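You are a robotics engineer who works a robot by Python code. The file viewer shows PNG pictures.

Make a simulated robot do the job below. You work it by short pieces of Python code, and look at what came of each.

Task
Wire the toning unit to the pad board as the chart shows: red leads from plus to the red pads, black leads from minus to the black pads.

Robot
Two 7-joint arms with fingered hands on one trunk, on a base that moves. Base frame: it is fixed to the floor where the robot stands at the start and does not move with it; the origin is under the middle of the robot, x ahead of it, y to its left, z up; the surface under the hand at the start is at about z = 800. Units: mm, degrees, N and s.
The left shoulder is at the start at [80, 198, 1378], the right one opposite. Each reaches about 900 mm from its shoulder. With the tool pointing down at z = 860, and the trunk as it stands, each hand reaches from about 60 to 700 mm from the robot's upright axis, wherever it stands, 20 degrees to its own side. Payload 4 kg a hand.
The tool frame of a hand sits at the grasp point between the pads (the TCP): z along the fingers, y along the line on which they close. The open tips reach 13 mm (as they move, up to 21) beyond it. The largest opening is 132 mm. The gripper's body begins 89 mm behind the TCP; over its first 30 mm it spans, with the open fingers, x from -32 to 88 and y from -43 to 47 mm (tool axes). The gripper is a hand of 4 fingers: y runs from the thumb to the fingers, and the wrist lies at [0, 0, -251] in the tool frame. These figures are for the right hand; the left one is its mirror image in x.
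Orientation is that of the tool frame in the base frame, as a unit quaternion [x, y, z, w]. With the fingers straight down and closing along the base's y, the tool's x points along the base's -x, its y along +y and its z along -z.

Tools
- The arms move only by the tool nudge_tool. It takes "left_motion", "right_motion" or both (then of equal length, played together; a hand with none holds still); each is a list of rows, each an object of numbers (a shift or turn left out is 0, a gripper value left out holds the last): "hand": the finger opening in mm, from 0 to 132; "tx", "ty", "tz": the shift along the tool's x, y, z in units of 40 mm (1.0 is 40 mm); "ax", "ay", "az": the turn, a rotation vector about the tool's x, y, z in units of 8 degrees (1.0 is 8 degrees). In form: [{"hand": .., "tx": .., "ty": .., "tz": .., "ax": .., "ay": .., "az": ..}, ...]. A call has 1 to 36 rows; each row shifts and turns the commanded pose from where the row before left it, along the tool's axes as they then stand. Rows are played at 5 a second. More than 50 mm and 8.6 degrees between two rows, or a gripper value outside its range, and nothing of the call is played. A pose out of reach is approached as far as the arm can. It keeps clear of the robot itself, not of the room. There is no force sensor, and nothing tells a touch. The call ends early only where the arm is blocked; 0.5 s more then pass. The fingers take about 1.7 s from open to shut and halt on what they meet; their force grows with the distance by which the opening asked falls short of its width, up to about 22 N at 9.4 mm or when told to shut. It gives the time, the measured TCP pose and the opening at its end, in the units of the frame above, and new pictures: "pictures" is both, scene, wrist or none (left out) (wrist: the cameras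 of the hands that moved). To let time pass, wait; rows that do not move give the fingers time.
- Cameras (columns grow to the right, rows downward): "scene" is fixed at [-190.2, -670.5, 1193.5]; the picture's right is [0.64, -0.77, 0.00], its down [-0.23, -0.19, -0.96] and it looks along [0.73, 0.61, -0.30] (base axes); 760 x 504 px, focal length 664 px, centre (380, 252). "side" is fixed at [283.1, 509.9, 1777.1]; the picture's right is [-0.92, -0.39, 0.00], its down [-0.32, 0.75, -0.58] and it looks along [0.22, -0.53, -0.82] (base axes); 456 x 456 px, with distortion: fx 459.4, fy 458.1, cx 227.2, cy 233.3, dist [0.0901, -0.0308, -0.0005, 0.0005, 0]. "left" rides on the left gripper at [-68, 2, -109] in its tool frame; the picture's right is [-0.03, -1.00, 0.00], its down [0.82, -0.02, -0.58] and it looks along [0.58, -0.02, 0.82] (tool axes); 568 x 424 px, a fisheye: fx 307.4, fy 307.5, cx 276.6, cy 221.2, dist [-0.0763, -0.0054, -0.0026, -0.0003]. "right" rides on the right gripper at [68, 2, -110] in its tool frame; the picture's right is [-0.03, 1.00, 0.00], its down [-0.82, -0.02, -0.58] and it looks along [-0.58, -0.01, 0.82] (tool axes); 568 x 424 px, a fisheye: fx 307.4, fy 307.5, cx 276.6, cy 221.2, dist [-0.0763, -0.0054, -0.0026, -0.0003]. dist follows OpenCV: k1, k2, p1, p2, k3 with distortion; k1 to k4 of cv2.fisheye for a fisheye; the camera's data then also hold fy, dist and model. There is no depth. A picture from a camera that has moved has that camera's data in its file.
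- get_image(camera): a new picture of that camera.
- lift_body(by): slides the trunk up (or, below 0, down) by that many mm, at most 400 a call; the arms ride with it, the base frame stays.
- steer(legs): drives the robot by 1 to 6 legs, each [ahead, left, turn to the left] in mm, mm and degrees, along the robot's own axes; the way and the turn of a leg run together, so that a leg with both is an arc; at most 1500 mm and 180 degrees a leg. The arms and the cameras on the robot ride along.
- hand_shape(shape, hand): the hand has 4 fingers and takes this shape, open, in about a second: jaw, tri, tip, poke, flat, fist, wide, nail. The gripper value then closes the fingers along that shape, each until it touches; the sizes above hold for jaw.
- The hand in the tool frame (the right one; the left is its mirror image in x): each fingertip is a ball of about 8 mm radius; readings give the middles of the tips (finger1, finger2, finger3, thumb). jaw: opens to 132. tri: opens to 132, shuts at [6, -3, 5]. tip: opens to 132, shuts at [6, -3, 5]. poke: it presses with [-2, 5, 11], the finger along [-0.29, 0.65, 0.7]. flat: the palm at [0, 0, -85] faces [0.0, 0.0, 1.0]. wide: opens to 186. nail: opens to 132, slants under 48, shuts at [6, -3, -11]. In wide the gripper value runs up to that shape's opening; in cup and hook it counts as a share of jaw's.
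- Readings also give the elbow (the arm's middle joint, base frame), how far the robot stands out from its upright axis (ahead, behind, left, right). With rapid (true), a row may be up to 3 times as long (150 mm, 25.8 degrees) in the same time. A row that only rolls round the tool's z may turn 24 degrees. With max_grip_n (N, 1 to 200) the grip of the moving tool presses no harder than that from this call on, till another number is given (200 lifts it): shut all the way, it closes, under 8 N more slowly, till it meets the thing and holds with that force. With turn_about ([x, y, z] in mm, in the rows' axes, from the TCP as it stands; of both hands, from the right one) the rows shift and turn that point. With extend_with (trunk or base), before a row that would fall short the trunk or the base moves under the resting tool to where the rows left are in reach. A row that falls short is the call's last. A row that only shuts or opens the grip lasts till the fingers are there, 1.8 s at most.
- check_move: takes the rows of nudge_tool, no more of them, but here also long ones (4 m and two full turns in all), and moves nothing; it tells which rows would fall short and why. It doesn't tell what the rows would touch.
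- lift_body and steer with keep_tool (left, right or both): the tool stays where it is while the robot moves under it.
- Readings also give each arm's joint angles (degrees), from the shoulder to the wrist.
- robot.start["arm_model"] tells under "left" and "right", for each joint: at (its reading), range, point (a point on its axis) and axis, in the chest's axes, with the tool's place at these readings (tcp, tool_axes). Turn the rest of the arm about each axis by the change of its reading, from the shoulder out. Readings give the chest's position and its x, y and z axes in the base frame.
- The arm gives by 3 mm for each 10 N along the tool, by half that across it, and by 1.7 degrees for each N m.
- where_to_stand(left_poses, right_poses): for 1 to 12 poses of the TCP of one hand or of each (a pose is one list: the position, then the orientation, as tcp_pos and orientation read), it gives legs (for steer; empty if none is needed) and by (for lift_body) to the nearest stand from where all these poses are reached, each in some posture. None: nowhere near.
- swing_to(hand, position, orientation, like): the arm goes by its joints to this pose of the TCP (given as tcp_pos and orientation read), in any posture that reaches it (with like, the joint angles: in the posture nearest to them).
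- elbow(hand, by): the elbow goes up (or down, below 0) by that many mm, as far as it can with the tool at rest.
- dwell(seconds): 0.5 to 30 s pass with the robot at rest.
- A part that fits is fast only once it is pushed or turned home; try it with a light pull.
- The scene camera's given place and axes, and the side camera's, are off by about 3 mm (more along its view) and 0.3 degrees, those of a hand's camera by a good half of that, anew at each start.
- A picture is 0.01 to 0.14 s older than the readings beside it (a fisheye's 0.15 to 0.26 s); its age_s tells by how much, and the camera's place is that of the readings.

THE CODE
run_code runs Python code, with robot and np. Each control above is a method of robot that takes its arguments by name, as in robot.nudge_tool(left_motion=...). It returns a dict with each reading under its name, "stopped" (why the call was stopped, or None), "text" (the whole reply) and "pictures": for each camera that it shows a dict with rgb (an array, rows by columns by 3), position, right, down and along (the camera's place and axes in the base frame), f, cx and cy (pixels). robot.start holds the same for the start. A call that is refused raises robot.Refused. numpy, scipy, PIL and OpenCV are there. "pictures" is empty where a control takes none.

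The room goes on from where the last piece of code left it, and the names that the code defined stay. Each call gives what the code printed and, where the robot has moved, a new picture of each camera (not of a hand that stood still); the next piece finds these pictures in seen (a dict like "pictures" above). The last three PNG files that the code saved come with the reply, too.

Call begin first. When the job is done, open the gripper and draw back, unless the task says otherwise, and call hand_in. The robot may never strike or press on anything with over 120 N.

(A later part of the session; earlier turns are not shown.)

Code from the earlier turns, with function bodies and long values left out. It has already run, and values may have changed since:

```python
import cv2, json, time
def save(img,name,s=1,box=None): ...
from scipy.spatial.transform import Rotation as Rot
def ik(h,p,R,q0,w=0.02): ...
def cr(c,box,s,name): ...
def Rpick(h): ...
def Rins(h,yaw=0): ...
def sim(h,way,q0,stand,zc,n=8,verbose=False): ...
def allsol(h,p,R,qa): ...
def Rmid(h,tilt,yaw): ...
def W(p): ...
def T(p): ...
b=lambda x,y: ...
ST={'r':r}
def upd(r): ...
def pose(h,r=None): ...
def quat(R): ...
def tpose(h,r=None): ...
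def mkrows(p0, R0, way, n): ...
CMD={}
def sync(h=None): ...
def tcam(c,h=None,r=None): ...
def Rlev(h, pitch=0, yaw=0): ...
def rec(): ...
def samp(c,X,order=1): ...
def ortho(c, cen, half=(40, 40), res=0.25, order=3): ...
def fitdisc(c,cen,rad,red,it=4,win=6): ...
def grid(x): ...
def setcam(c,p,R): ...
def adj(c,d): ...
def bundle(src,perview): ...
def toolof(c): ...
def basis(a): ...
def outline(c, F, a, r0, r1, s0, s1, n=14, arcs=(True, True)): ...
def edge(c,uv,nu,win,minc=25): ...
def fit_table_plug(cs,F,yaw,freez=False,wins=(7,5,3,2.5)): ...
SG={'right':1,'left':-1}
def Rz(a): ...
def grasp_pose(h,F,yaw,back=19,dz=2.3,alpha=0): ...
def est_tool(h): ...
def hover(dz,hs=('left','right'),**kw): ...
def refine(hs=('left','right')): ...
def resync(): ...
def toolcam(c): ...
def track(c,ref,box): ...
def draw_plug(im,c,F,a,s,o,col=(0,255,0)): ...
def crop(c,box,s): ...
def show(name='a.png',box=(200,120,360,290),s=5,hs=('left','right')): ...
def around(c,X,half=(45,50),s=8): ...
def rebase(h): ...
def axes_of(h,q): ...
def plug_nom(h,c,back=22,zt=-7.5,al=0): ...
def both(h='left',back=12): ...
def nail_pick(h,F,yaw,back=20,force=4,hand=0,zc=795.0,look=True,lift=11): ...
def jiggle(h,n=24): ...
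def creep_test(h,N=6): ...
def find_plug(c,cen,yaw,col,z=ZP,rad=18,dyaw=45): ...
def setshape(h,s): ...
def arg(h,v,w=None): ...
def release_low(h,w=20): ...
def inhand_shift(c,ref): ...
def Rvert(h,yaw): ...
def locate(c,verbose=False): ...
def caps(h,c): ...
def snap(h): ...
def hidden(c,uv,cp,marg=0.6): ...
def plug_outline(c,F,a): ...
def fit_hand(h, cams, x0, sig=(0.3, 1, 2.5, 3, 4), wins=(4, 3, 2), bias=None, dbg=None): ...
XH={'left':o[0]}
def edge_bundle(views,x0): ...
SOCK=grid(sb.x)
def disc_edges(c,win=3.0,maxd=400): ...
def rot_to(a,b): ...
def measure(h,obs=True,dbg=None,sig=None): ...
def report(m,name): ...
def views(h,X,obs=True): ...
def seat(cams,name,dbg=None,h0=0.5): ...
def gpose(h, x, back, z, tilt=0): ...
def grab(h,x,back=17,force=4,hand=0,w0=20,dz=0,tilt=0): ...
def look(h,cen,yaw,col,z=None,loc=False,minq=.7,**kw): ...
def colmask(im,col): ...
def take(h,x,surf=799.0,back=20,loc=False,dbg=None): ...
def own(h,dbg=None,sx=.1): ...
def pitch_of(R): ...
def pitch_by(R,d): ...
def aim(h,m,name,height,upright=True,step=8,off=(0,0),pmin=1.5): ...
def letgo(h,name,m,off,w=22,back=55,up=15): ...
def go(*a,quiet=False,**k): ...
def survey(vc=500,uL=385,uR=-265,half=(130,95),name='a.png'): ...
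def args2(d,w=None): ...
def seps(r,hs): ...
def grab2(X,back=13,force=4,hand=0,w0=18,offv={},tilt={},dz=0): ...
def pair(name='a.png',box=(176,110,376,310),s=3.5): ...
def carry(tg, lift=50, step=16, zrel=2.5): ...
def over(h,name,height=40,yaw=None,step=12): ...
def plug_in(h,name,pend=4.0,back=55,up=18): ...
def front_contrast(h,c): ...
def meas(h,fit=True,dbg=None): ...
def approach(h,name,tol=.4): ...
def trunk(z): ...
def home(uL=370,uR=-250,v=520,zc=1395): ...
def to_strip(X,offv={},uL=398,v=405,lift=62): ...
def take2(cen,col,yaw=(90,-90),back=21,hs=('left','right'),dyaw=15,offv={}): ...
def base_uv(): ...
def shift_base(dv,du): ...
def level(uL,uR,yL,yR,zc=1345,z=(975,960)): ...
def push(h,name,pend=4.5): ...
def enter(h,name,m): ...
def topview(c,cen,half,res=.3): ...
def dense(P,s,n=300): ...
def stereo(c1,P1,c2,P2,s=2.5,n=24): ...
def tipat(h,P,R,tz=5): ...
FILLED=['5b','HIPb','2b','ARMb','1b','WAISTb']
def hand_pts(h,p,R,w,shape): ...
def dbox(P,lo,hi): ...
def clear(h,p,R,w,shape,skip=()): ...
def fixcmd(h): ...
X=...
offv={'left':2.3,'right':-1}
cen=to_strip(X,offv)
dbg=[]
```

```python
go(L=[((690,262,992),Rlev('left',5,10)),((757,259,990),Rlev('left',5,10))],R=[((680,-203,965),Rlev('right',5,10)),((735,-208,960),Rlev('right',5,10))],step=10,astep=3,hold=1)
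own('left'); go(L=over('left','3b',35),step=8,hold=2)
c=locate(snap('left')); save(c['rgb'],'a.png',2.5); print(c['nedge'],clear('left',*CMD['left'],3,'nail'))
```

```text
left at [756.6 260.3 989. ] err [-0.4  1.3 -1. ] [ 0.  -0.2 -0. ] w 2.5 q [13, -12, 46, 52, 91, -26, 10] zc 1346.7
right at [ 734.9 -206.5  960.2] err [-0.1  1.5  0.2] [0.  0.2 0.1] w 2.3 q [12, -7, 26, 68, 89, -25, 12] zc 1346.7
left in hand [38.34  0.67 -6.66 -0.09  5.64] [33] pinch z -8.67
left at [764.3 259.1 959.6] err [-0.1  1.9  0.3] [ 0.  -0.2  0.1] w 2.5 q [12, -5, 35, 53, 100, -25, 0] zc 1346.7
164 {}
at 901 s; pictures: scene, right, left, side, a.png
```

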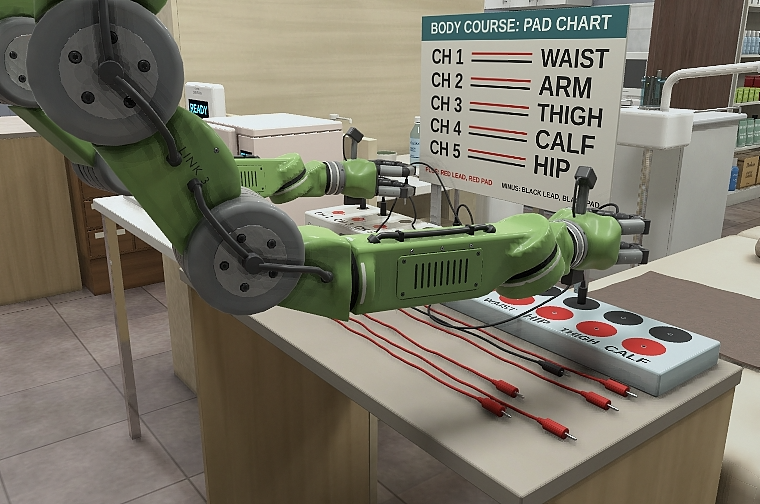

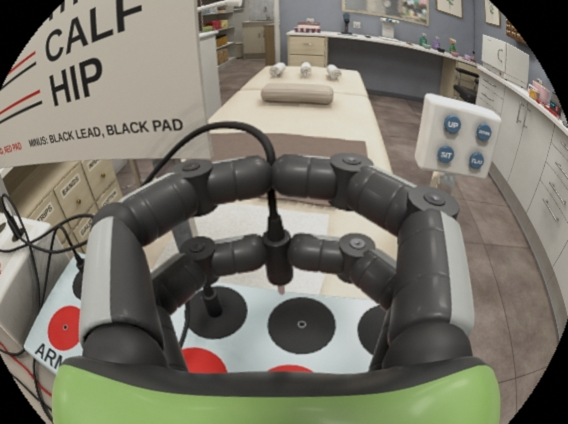

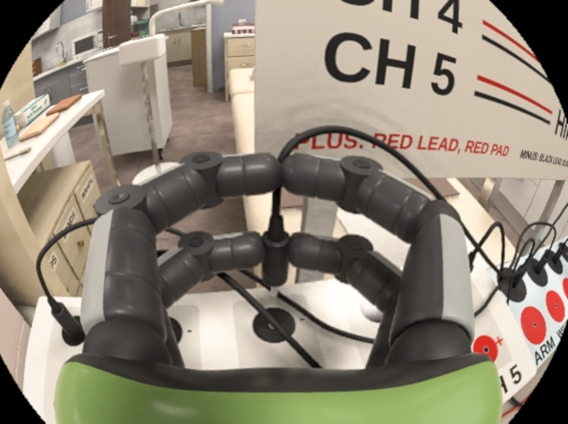

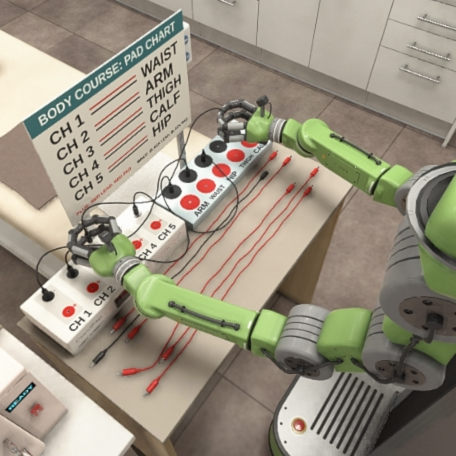

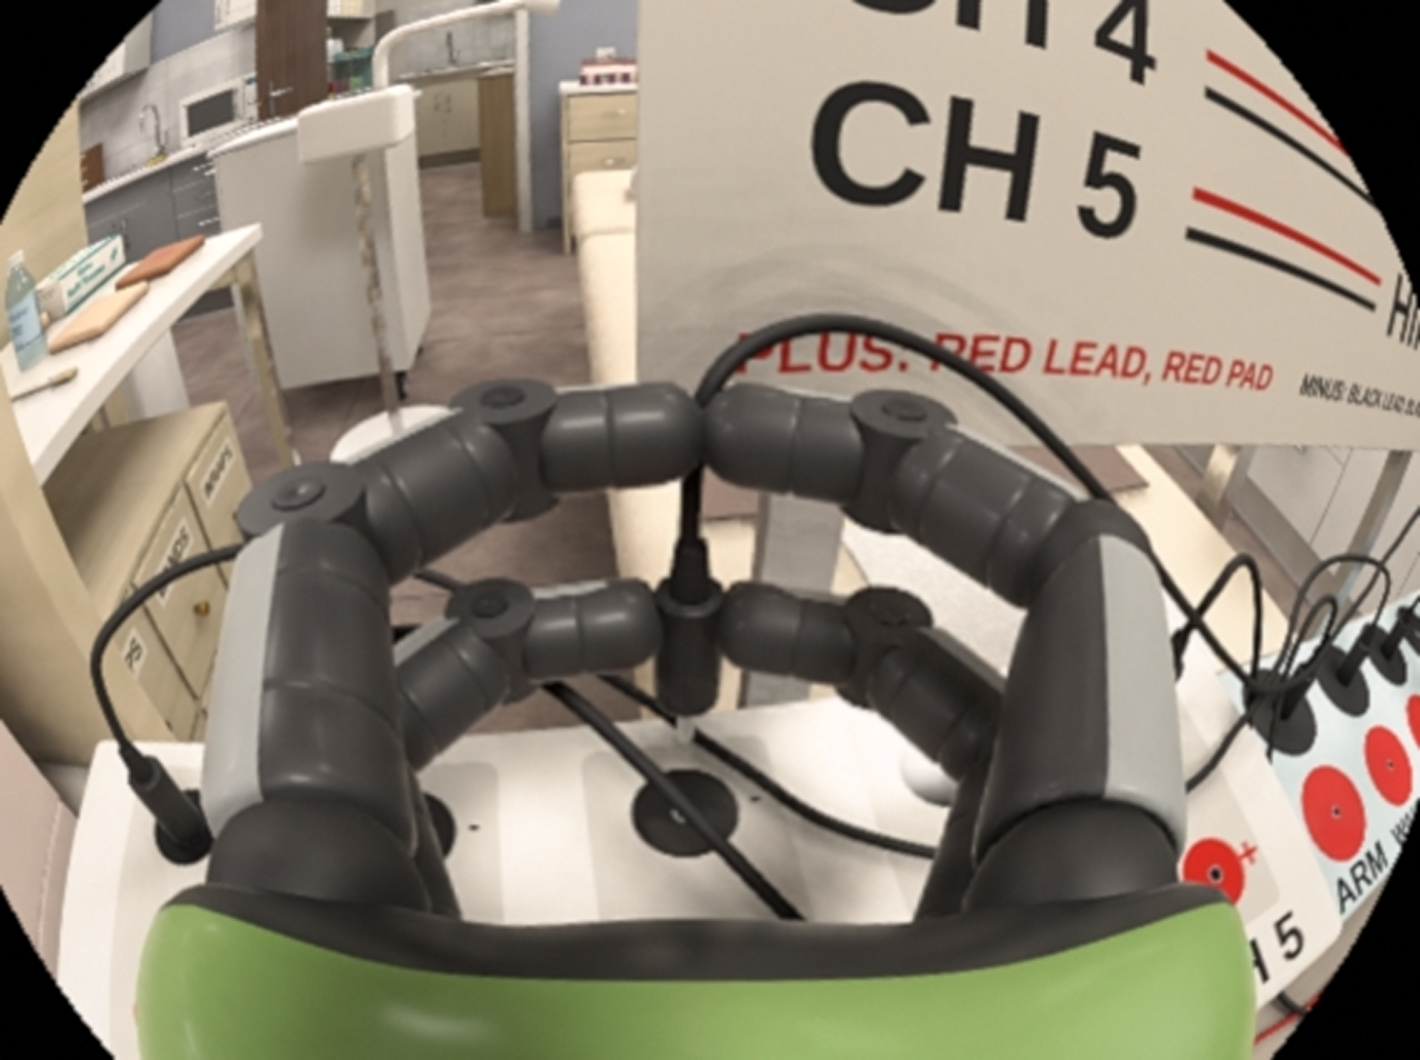

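```python
dbg=[]; own('left',dbg)
m=approach('left','3b'); c=m['c']; save(c['rgb'],'a.png',2.5); 
meas_dbg=[]; x0=XH['left'].copy(); o=fit_hand('left',[c],x0,sig=(.03,.5,.7,.7,1.0),wins=(3,2),dbg=dbg); print(o[0]-x0,o[3]); save(np.hstack(dbg),'b.png')
```

```text
left in hand [38.32  0.72 -6.85  0.01  5.24] [33] pinch z -8.71
tip-sock [-0.7   0.63 34.86] tilt [ 0.31 -0.04] x [38.32  0.72 -6.88  0.01  5.16] [33] 165
tip-sock [-0.27  0.56 12.88] tilt [-0.   -0.14] x [38.32  0.7  -6.66 -0.02  5.56] [33] 157
tip-sock [-0.09  0.08  2.47] tilt [-0.06 -0.14] x [38.32  0.7  -6.66 -0.02  5.56] None 180
[-0.   -0.19 -0.99 -0.39 -2.15] [34]
at 906 s; pictures: scene, left, side, a.png, b.png
```

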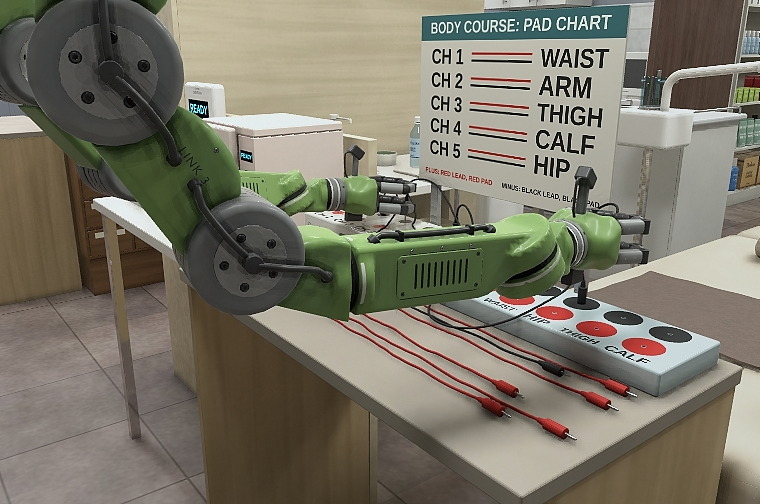

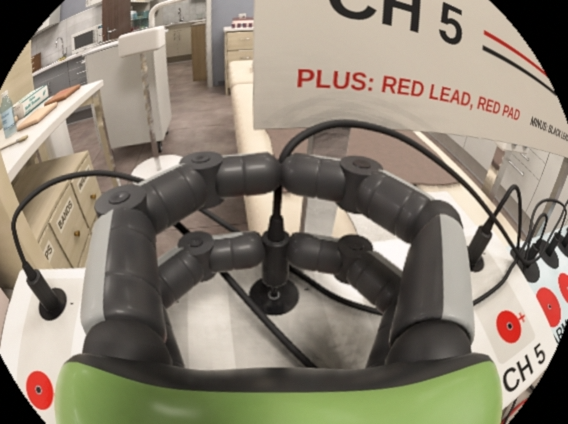

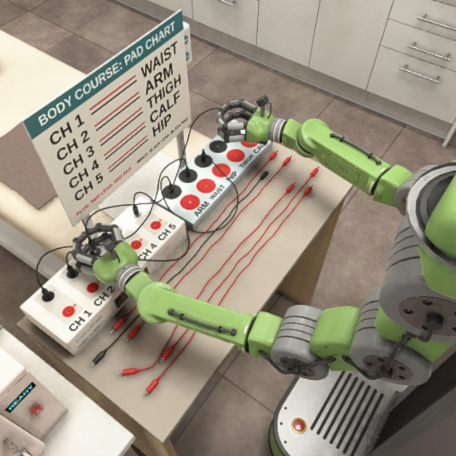

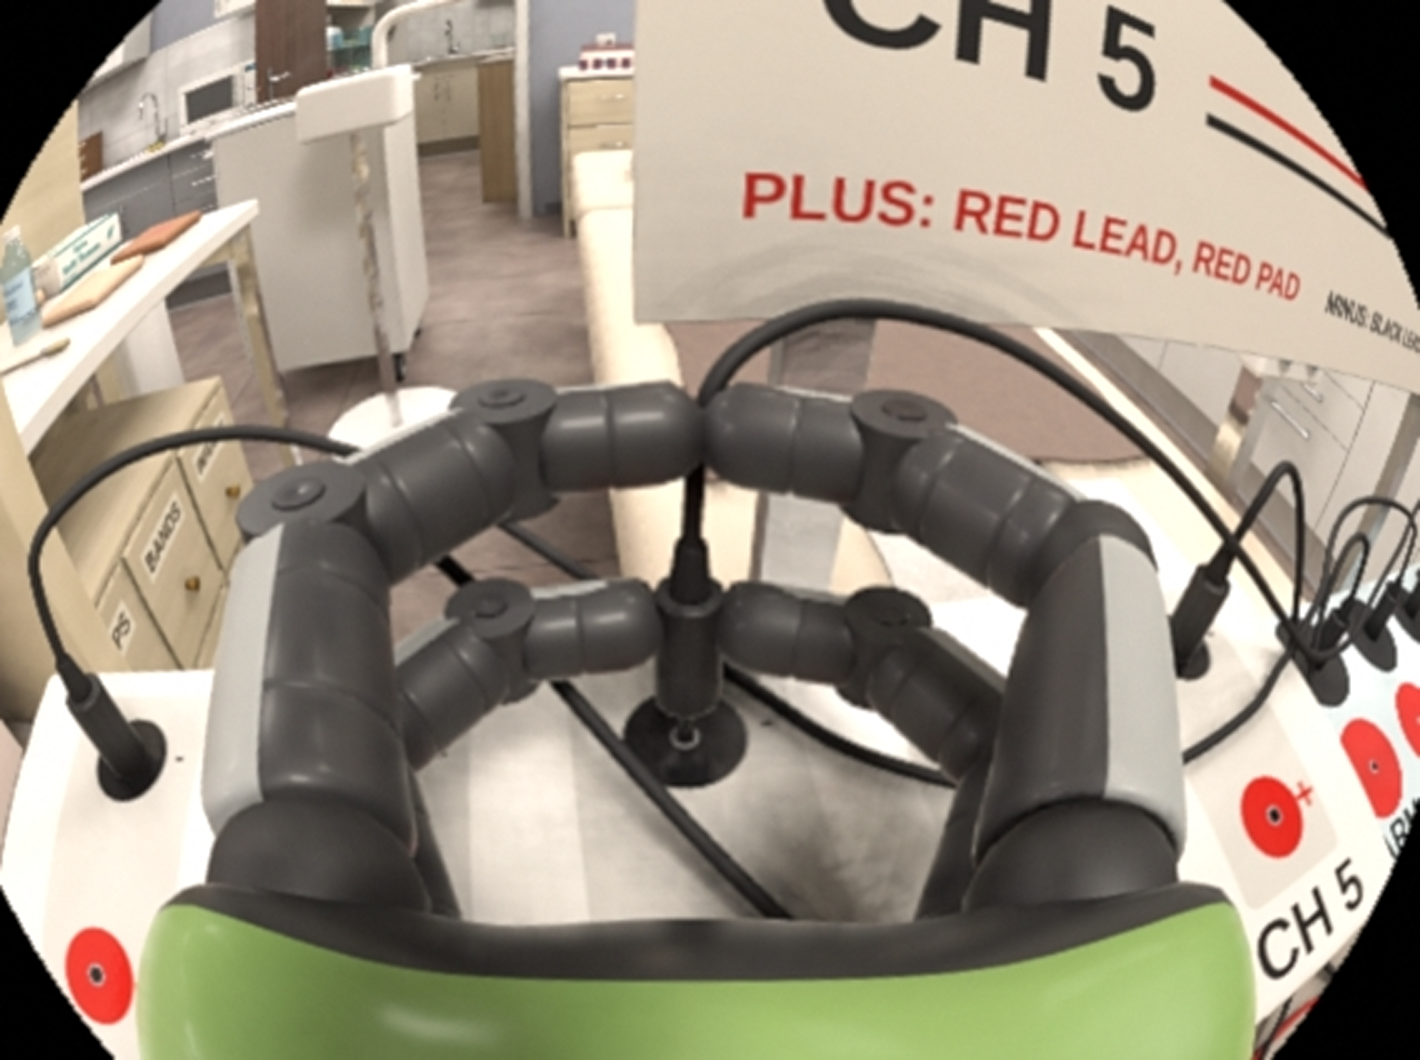

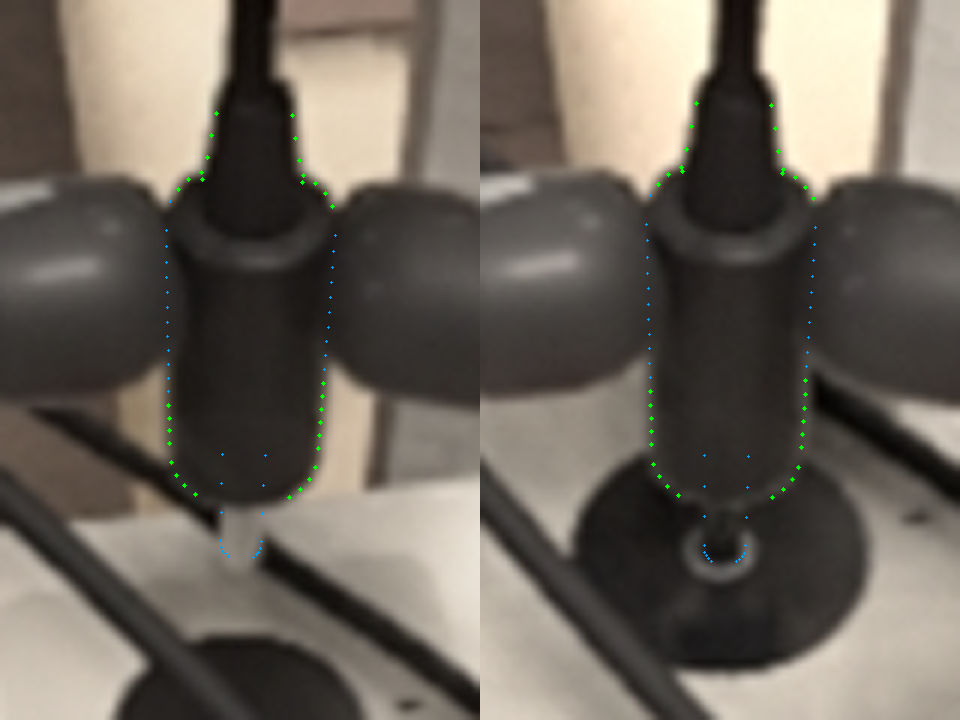

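```python
def finish(h,name,m,pend=4.0,back=55,up=18):
    ims=[views(h,None,False)]
    ok,m=enter(h,name,m); ims.append(views(h,None,False))
    if not ok:
        save(np.hstack(ims),'a.png',1.3); raise RuntimeError('pin did not enter')
    m,off=push(h,name,pend); ims.append(views(h,None,False)); d=SOCK[name][2]-m['tip'][2]
    if d<11:
        save(np.hstack(ims),'a.png',1.3); ST['push']=(m,off); raise RuntimeError('not home')
    ims.append(letgo(h,name,m,off,back=back,up=up)); FILLED.append(name); return np.hstack(ims)
save(finish('left','3b',m),'a.png')
```

```text
enter: rigid tip-sock [-0.05  0.51 -2.78] refit [ 0.3   0.92 -2.81] [-0.    0.36  0.34  0.46 -0.28]
push (depth,lag): [(6.1, 0.0), (6.8, 1.8), (7.7, 3.4), (8.7, 5.0), (9.5, 6.6), (13.4, 5.3), (13.6, 6.6)]
light pull: rose 0.87
seat 3b [ 0.3   1.54 -0.65  0.05  0.05] [55]
at 921 s; pictures: scene, left, side, a.png
```

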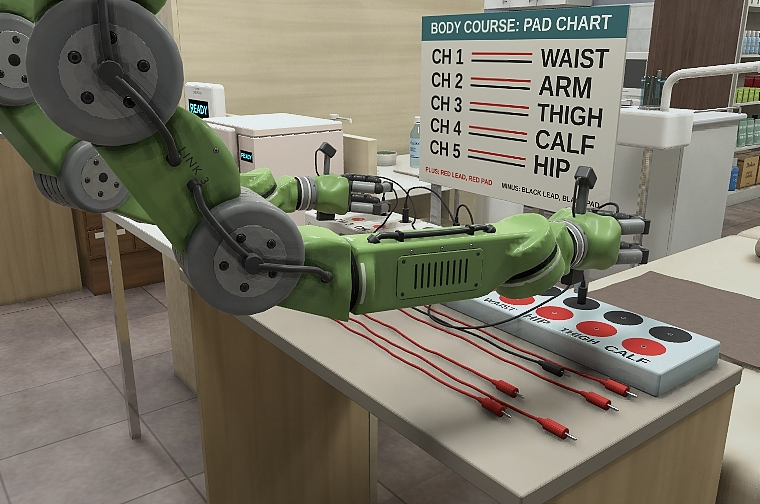

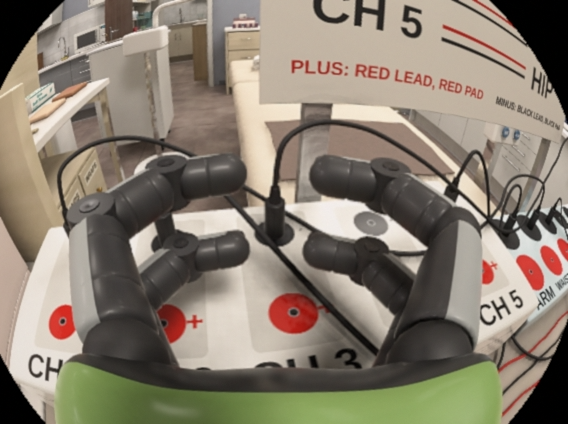

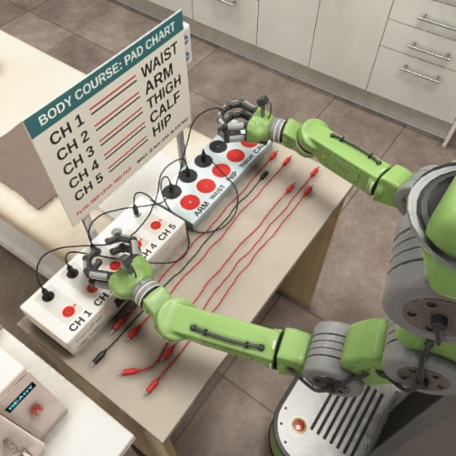

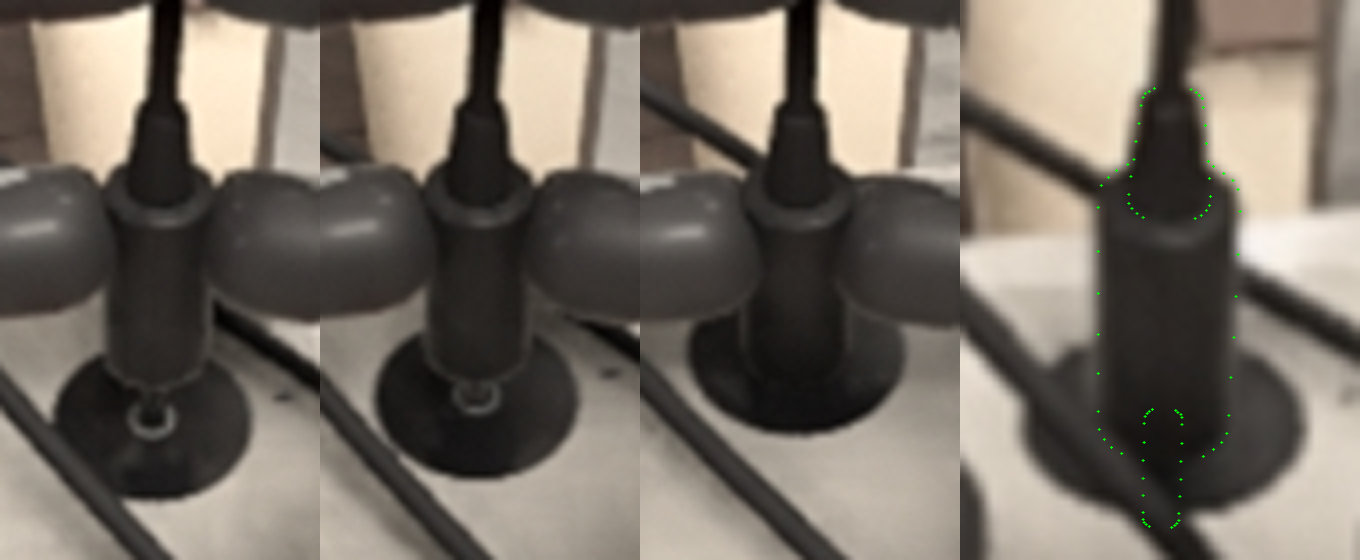

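```python
go(L=((650,265,975),Rlev('left',20,18)),step=12,astep=3,quiet=True)
dbg=[]; own('right',dbg)
go(R=over('right','THIGHb',55),step=8,hold=1); own('right',dbg)
go(R=over('right','THIGHb',33),step=8,hold=2); own('right',dbg)
c=locate(snap('right')); save(c['rgb'],'a.png',2); print(c['nedge'],clear('right',*CMD['right'],3,'nail')); save(np.hstack(dbg),'b.png',.6)
```

```text
right in hand [-38.02   0.91  -4.93   2.3    5.43] [31] pinch z -6.83
right at [ 762.5 -217.1  940.4] err [1.3 1.1 2.1] [-0.   0.1  0.1] w 2.3 q [12, 4, 15, 63, 101, -26, 0] zc 1351.1
right in hand [-38.01   0.92  -4.89   2.32   5.58] [31] pinch z -6.85
right at [ 760.9 -219.4  917.3] err [-0.1 -1.2  1. ] [ 0.   0.2 -0.1] w 2.2 q [12, 8, 9, 62, 110, -27, -10] zc 1350.4
right in hand [-38.     0.89  -4.79   2.26   5.74] [31] pinch z -6.81
212 {}
at 925 s; pictures: scene, right, left, side, a.png, b.png
```

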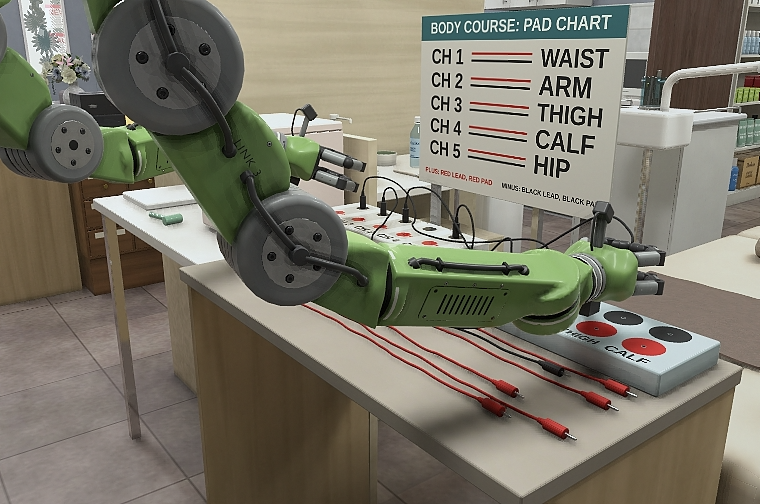

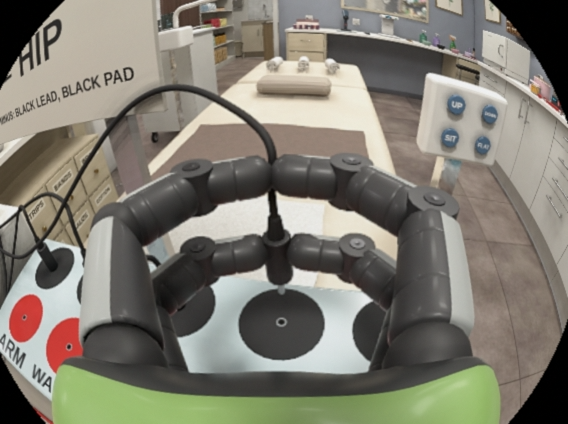

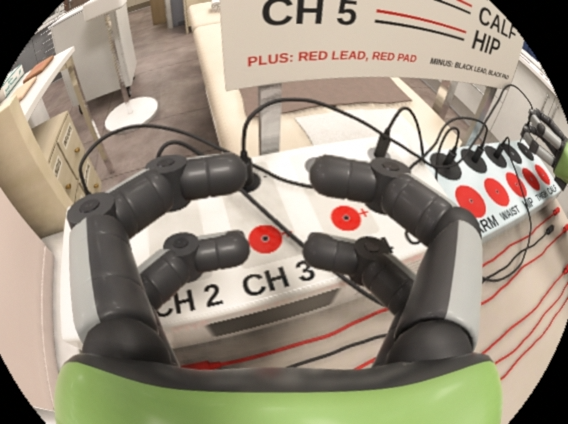

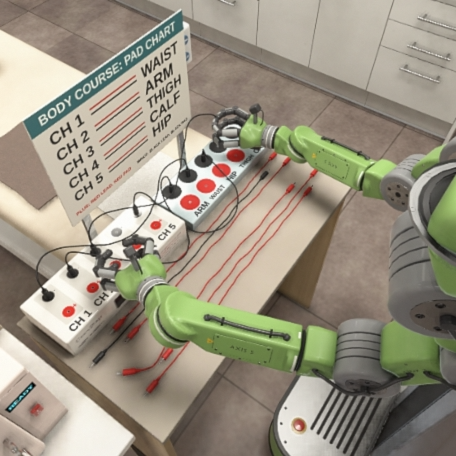

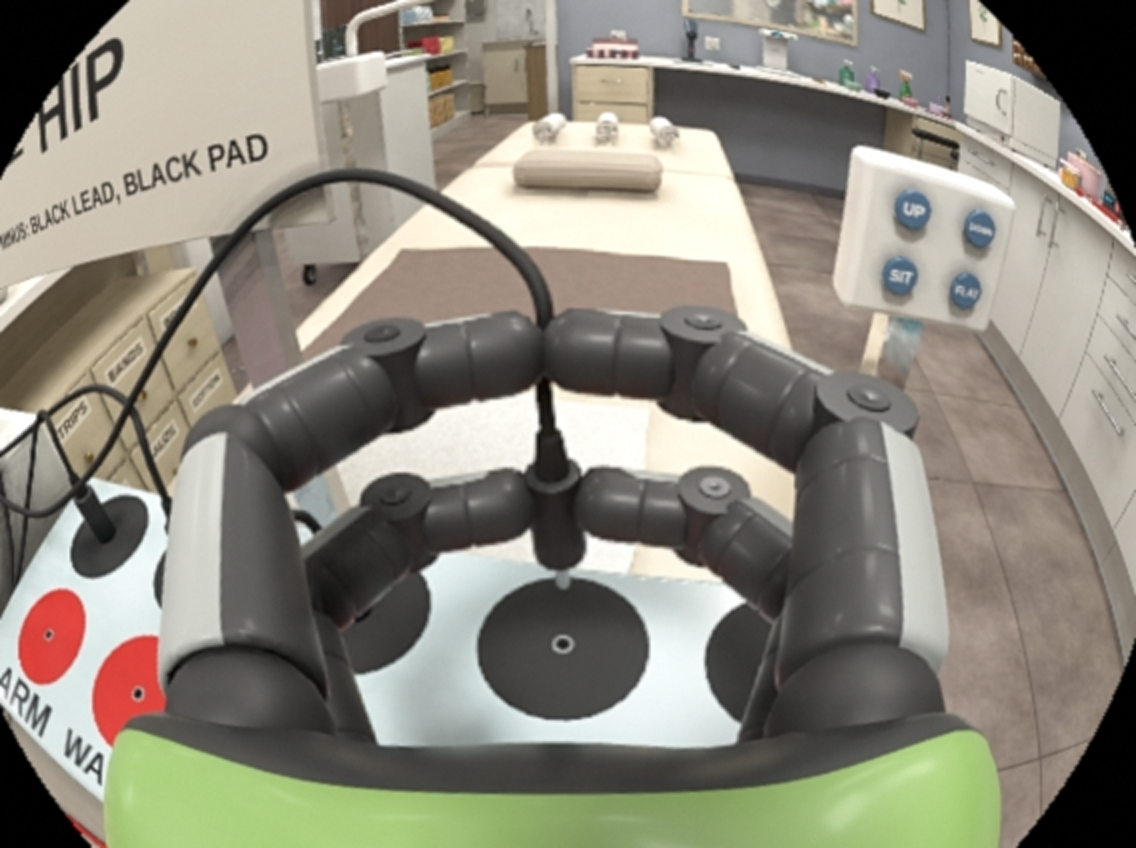

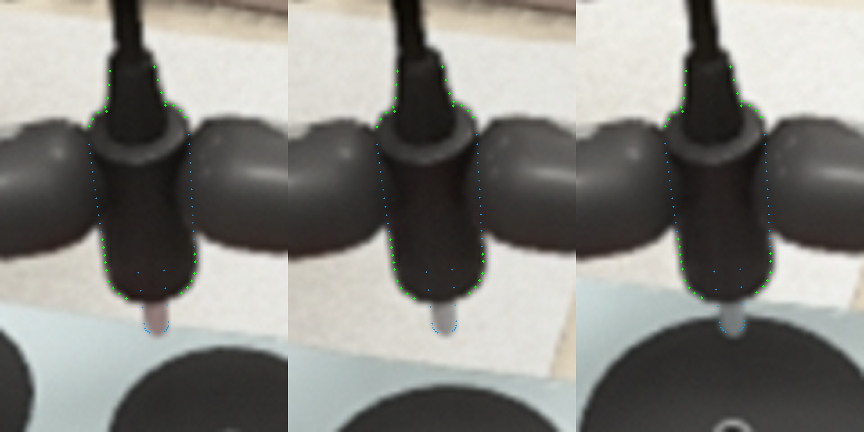

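```python
m=approach('right','THIGHb'); save(finish('right','THIGHb',m),'a.png')
```

```text
tip-sock [-0.13 -0.5  33.2 ] tilt [ 0.94 -2.05] x [-37.99   0.9   -4.79   2.27   5.76] [31] 211
tip-sock [ 0.24 -0.09 13.34] tilt [ 0.45 -0.05] x [-37.99   0.9   -4.79   2.27   5.76] None 207
tip-sock [ 0.05 -0.26  2.29] tilt [-0.3  -0.19] x [-37.99   0.9   -4.79   2.27   5.76] None 212
enter: rigid tip-sock [-0.02 -0.43 -3.14] refit [ 1.11  0.11 -3.24] [ 0.   -0.23  1.15 -0.47  0.28]
push (depth,lag): [(6.3, 0.5), (7.4, 2.0), (8.4, 3.4), (8.9, 5.5), (10.2, 6.6), (13.9, 5.4), (14.1, 6.8)]
light pull: rose 0.73
seat THIGHb [0.07 0.71 1.21 0.04 0.06] [56]
at 946 s; pictures: scene, right, side, a.png
```

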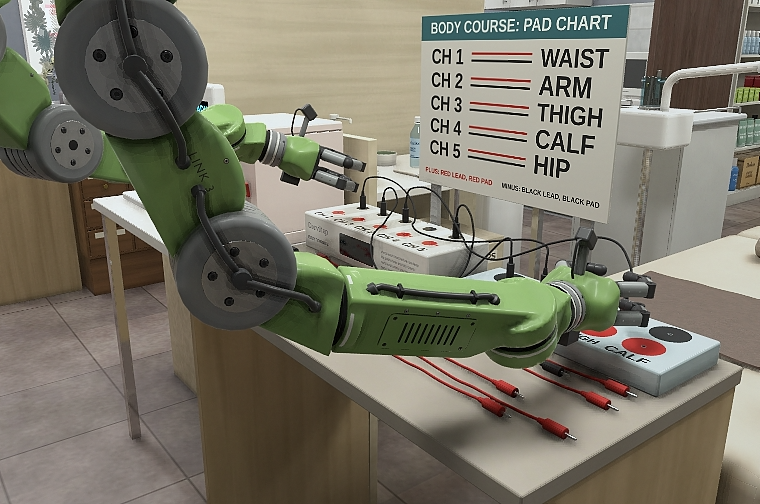

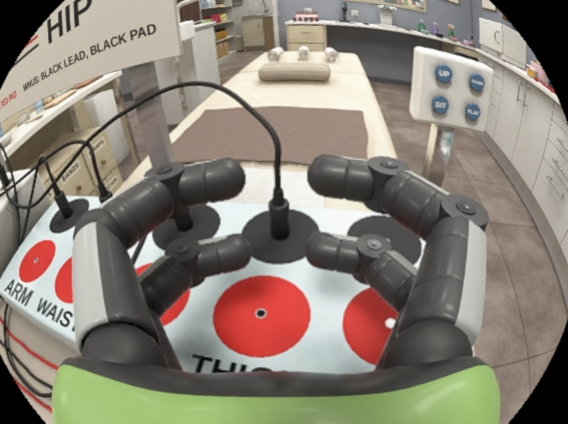

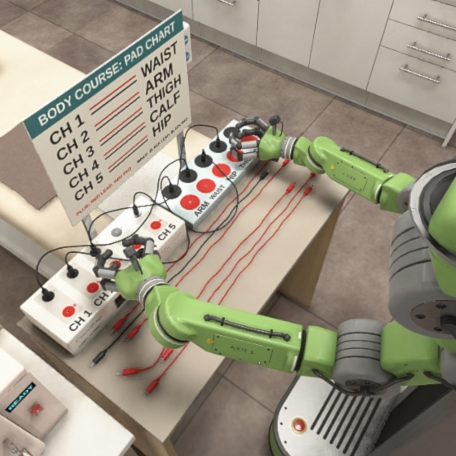

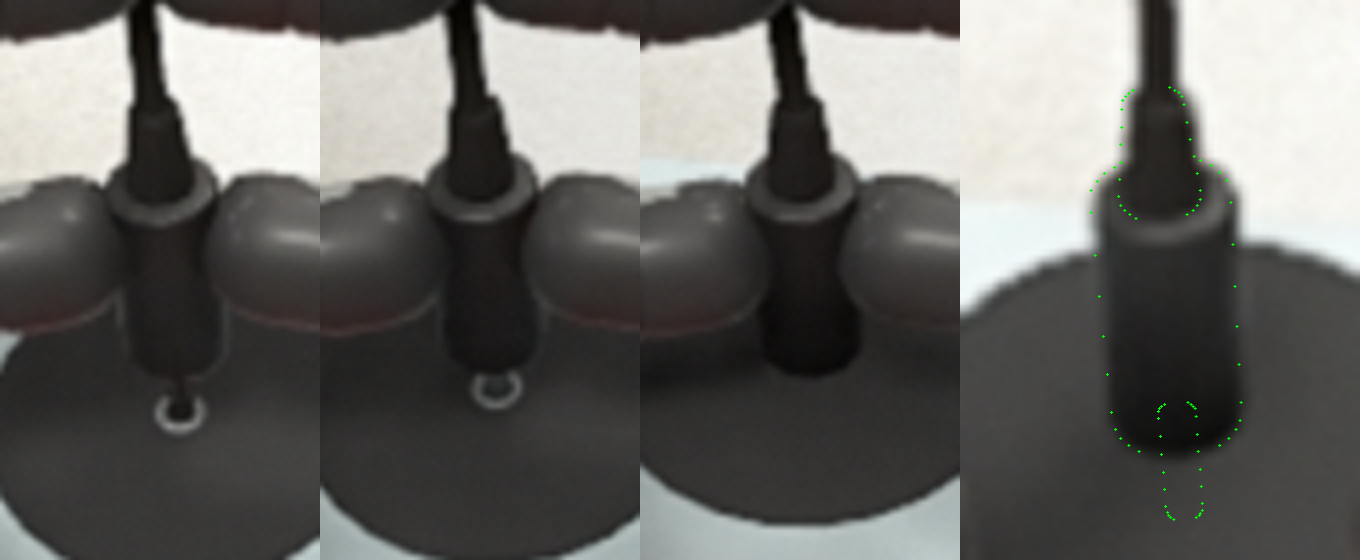

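```python
go(R=[((670,-225,925),Rlev('right',12,16)),((640,-215,950),Rlev('right',25,30))],step=14,astep=4,quiet=True)
c=locate(snap('left')); save(c['rgb'],'b.png',2)
shift_base(-19,29)
home(400,-230,555)
cs=survey(565,385,-255,(90,95))
```

```text
base [21.9  49.51] -12.4
at 960 s; pictures: scene, right, left, side, b.png, a.png
```

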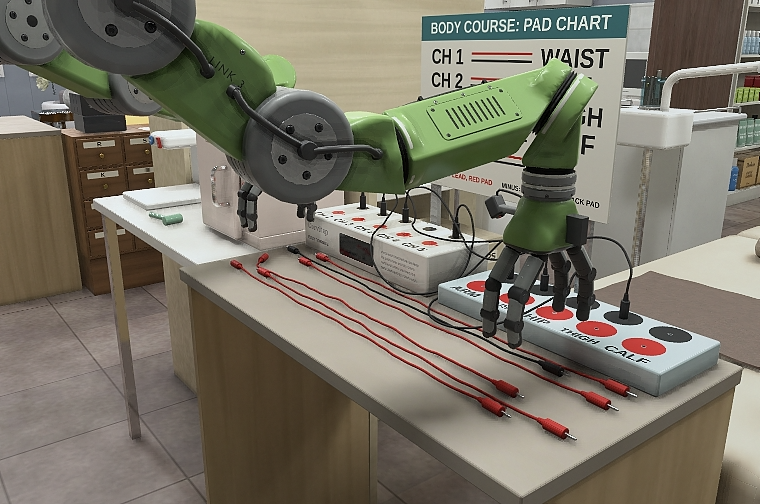

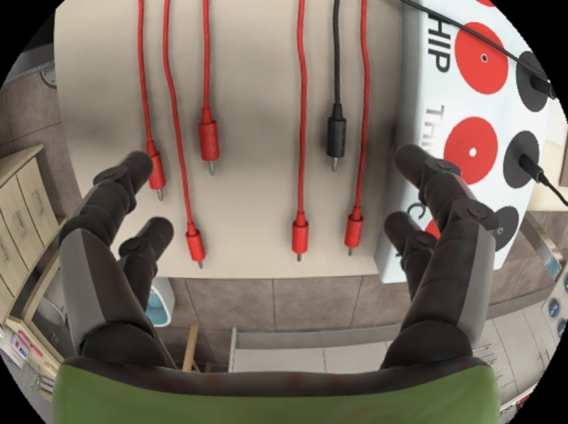

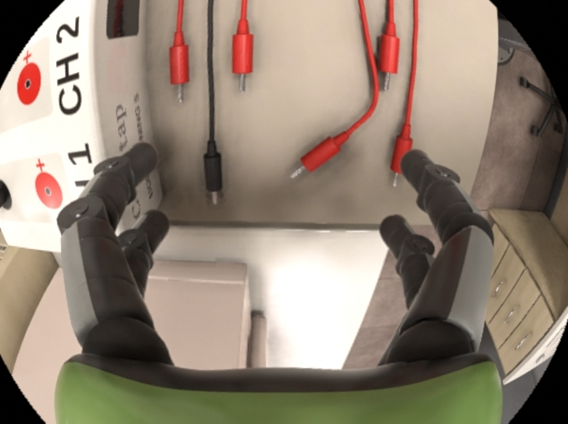

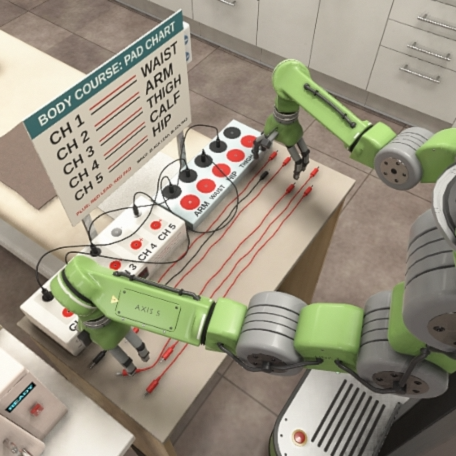

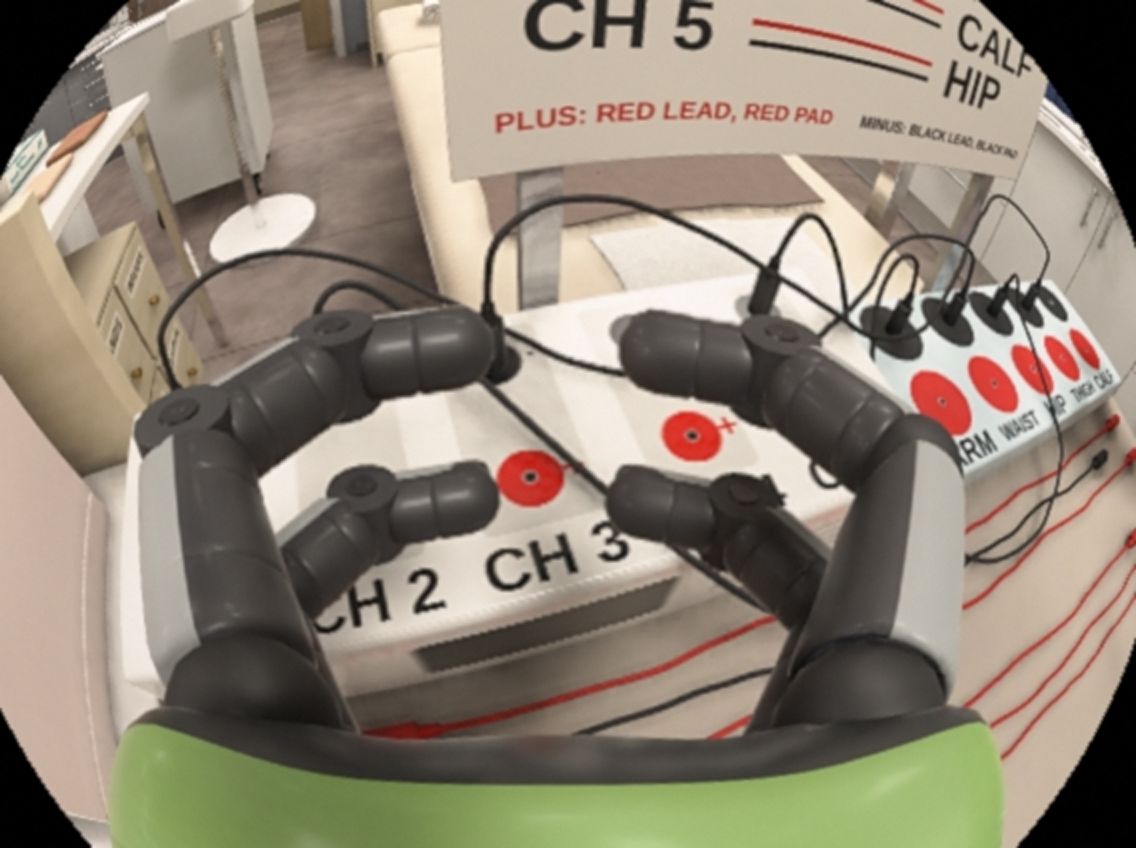

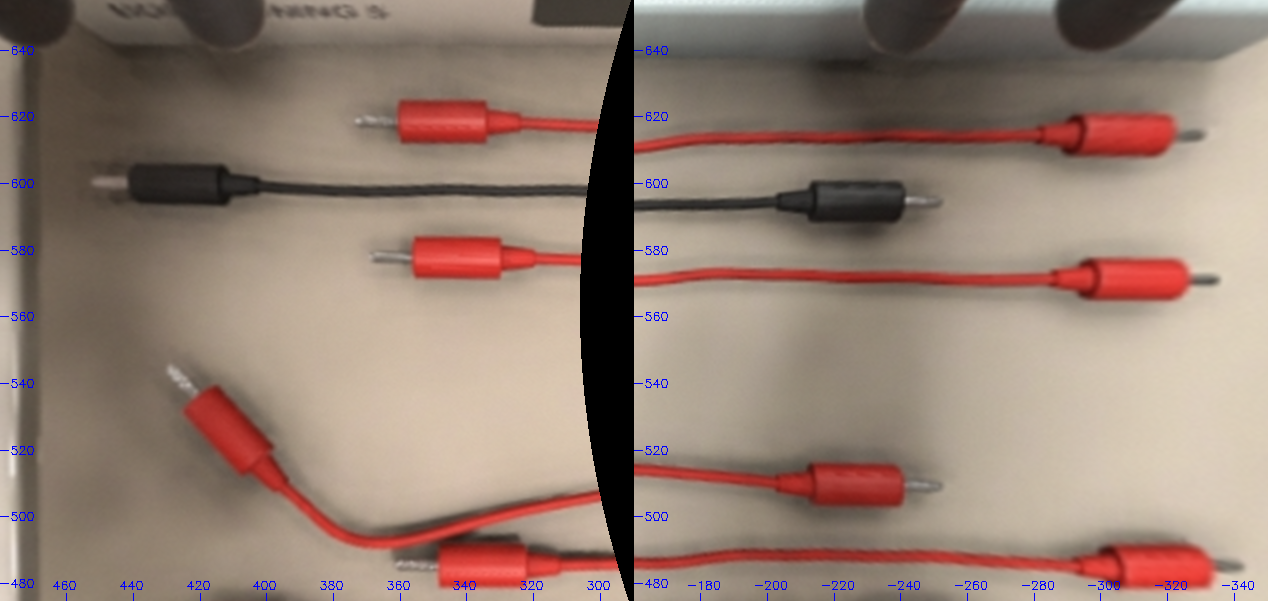

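```python
go(L=((545,405,885),None),R=((570,-220,875),None),wl=124,wr=17,hold=8,step=12,quiet=True)
def planeview(c,h,x,res=.2):
    p,R=toolof(c); ys=np.arange(-95,95,res); zs=np.arange(20,-70,-res); X=np.zeros((len(zs),len(ys),3)); X[...,0]=x*SG[h]; X[...,1]=ys[None]; X[...,2]=zs[:,None]
    im=np.clip(samp(c,X@R.T+p,1)*1.6,0,255).astype(np.uint8).copy()
    for y in range(-90,91,10): i=int((y+95)/res); cv2.line(im,(i,0),(i,im.shape[0]),(0,160,0),1); cv2.putText(im,str(y),(i+2,12),0,.4,(0,0,255),1)
    for z in range(10,-70,-10): j=int((20-z)/res); cv2.line(im,(0,j),(im.shape[1],j),(0,160,0),1); cv2.putText(im,str(z),(2,j-2),0,.4,(0,0,255),1)
    return im
save(np.vstack([planeview(snap(h),h,26) for h in ('right','left')]),'a.png')
print(ST['r']['left_fingertips'],ST['r']['right_fingertips'])
```

```text
[[-17.9, 69.7, 5.0], [17.0, 70.1, 5.5], [18.6, -70.3, 5.2], [-17.9, -69.9, 4.8]] [[16.9, 15.3, 4.8], [-18.7, 15.5, 5.0], [-17.3, -14.4, 5.1], [18.6, -16.0, 5.1]]
at 962 s; pictures: scene, right, left, side, a.png
```

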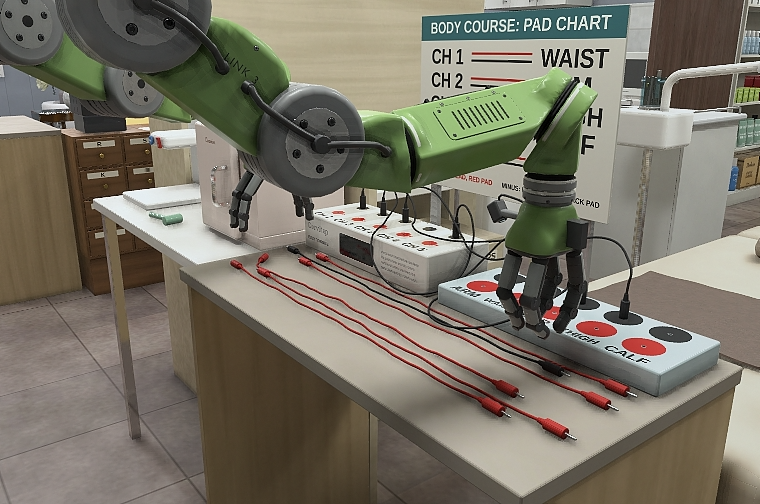

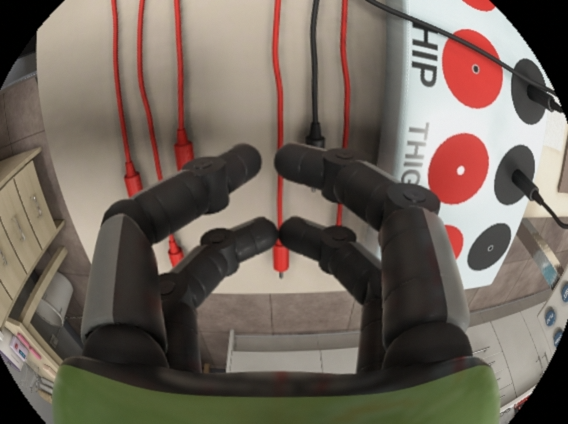

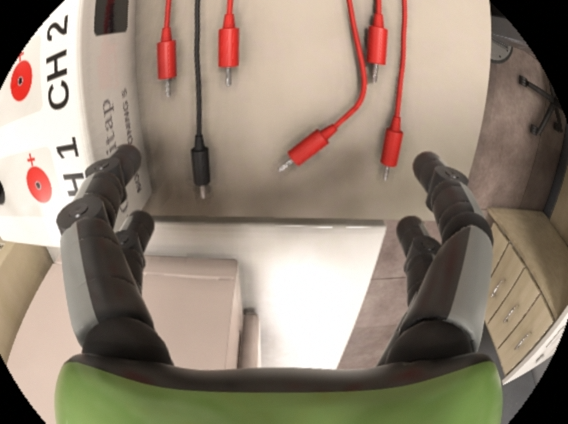

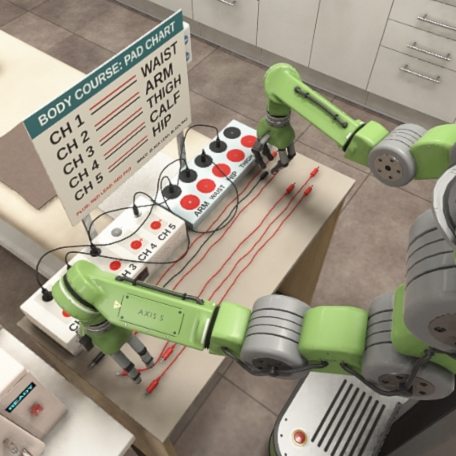

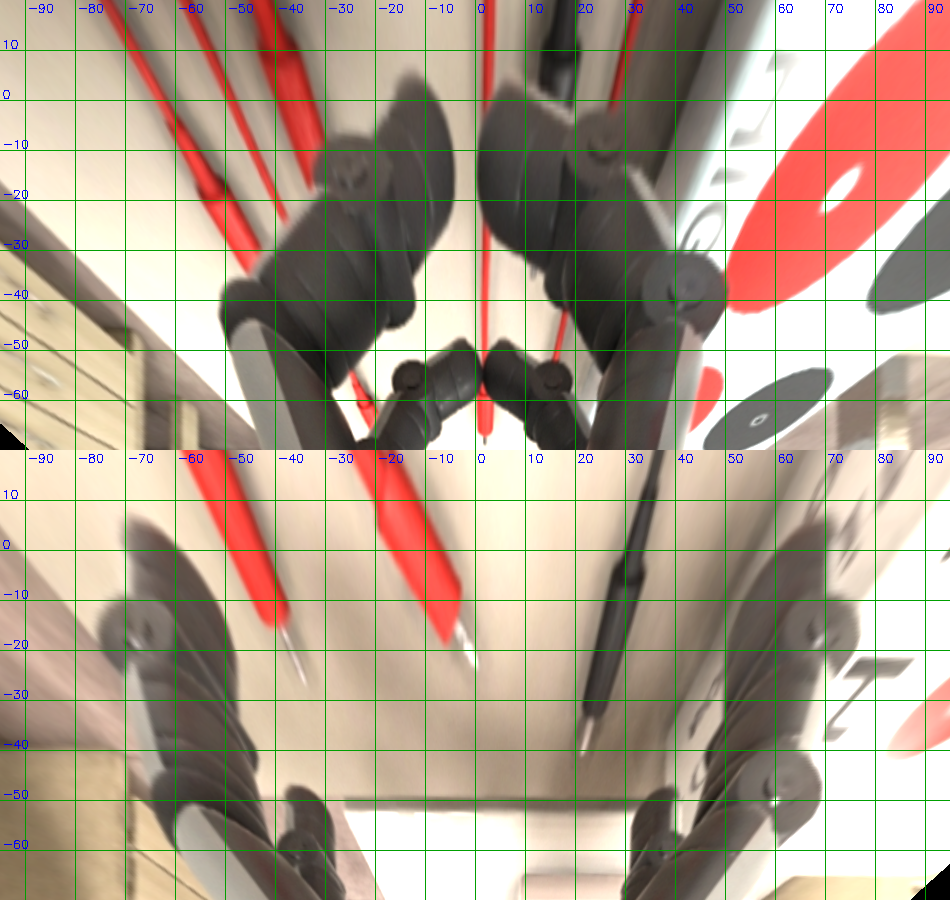

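```python
def farpose(h,P,roll=6,y=70):
    R=Rot.from_euler('y',roll,degrees=True).as_matrix()@Rpick(h); return (np.array(P,float)-R@np.array([-18.*SG[h],y,5]),R)
x=look('left',np.array([599.,427]),90,'b',rad=6,dyaw=9)
ua=x[1]-14; v0=x[0]+6+8+3.5
go(L=[farpose('left',(v0,ua,860)),farpose('left',(v0,ua,820))],step=10,astep=3,hold=1)
go(L=farpose('left',(v0,ua,808.3)),step=3,hold=2); i0=crop(snap('left'),(40,100,300,300),2.5)
go(L=farpose('left',(592,ua,808.3)),step=3,hold=2); i1=crop(snap('left'),(40,100,300,300),2.5)
go(L=[farpose('left',(596,ua,812)),farpose('left',(598,ua,862))],step=10,hold=2)
save(np.hstack([i0,i1]),'b.png'); cs=survey(565,385,-255,(90,95))
```

```text
left plug [599.67 439.48 805.    88.67] False 0.95 0.21 d [0.82 0.56 0.51]
left at [548.  408.4 832.5] err [-0.1  0.9  0.2] [-0.1 -0.2 -0.2] w 123.3 q [19, 14, 36, 34, 33, -109, 16] zc 1393.0
left at [546.9 408.7 821. ] err [-1.2  1.2  0.4] [-0.1 -0.2 -0.3] w 123.3 q [19, 15, 34, 33, 32, -106, 14] zc 1393.0
left at [523.6 407.3 821.3] err [ 0.7 -0.2  0.7] [-0.1 -0.2 -0.2] w 123.3 q [20, 8, 40, 37, 33, -109, 15] zc 1393.0
left at [527.8 407.4 875. ] err [-1.1 -0.1  0.7] [-0.1 -0.2 -0.2] w 123.3 q [20, 4, 49, 38, 39, -119, 20] zc 1393.0
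at 969 s; pictures: scene, left, side, b.png, a.png
```

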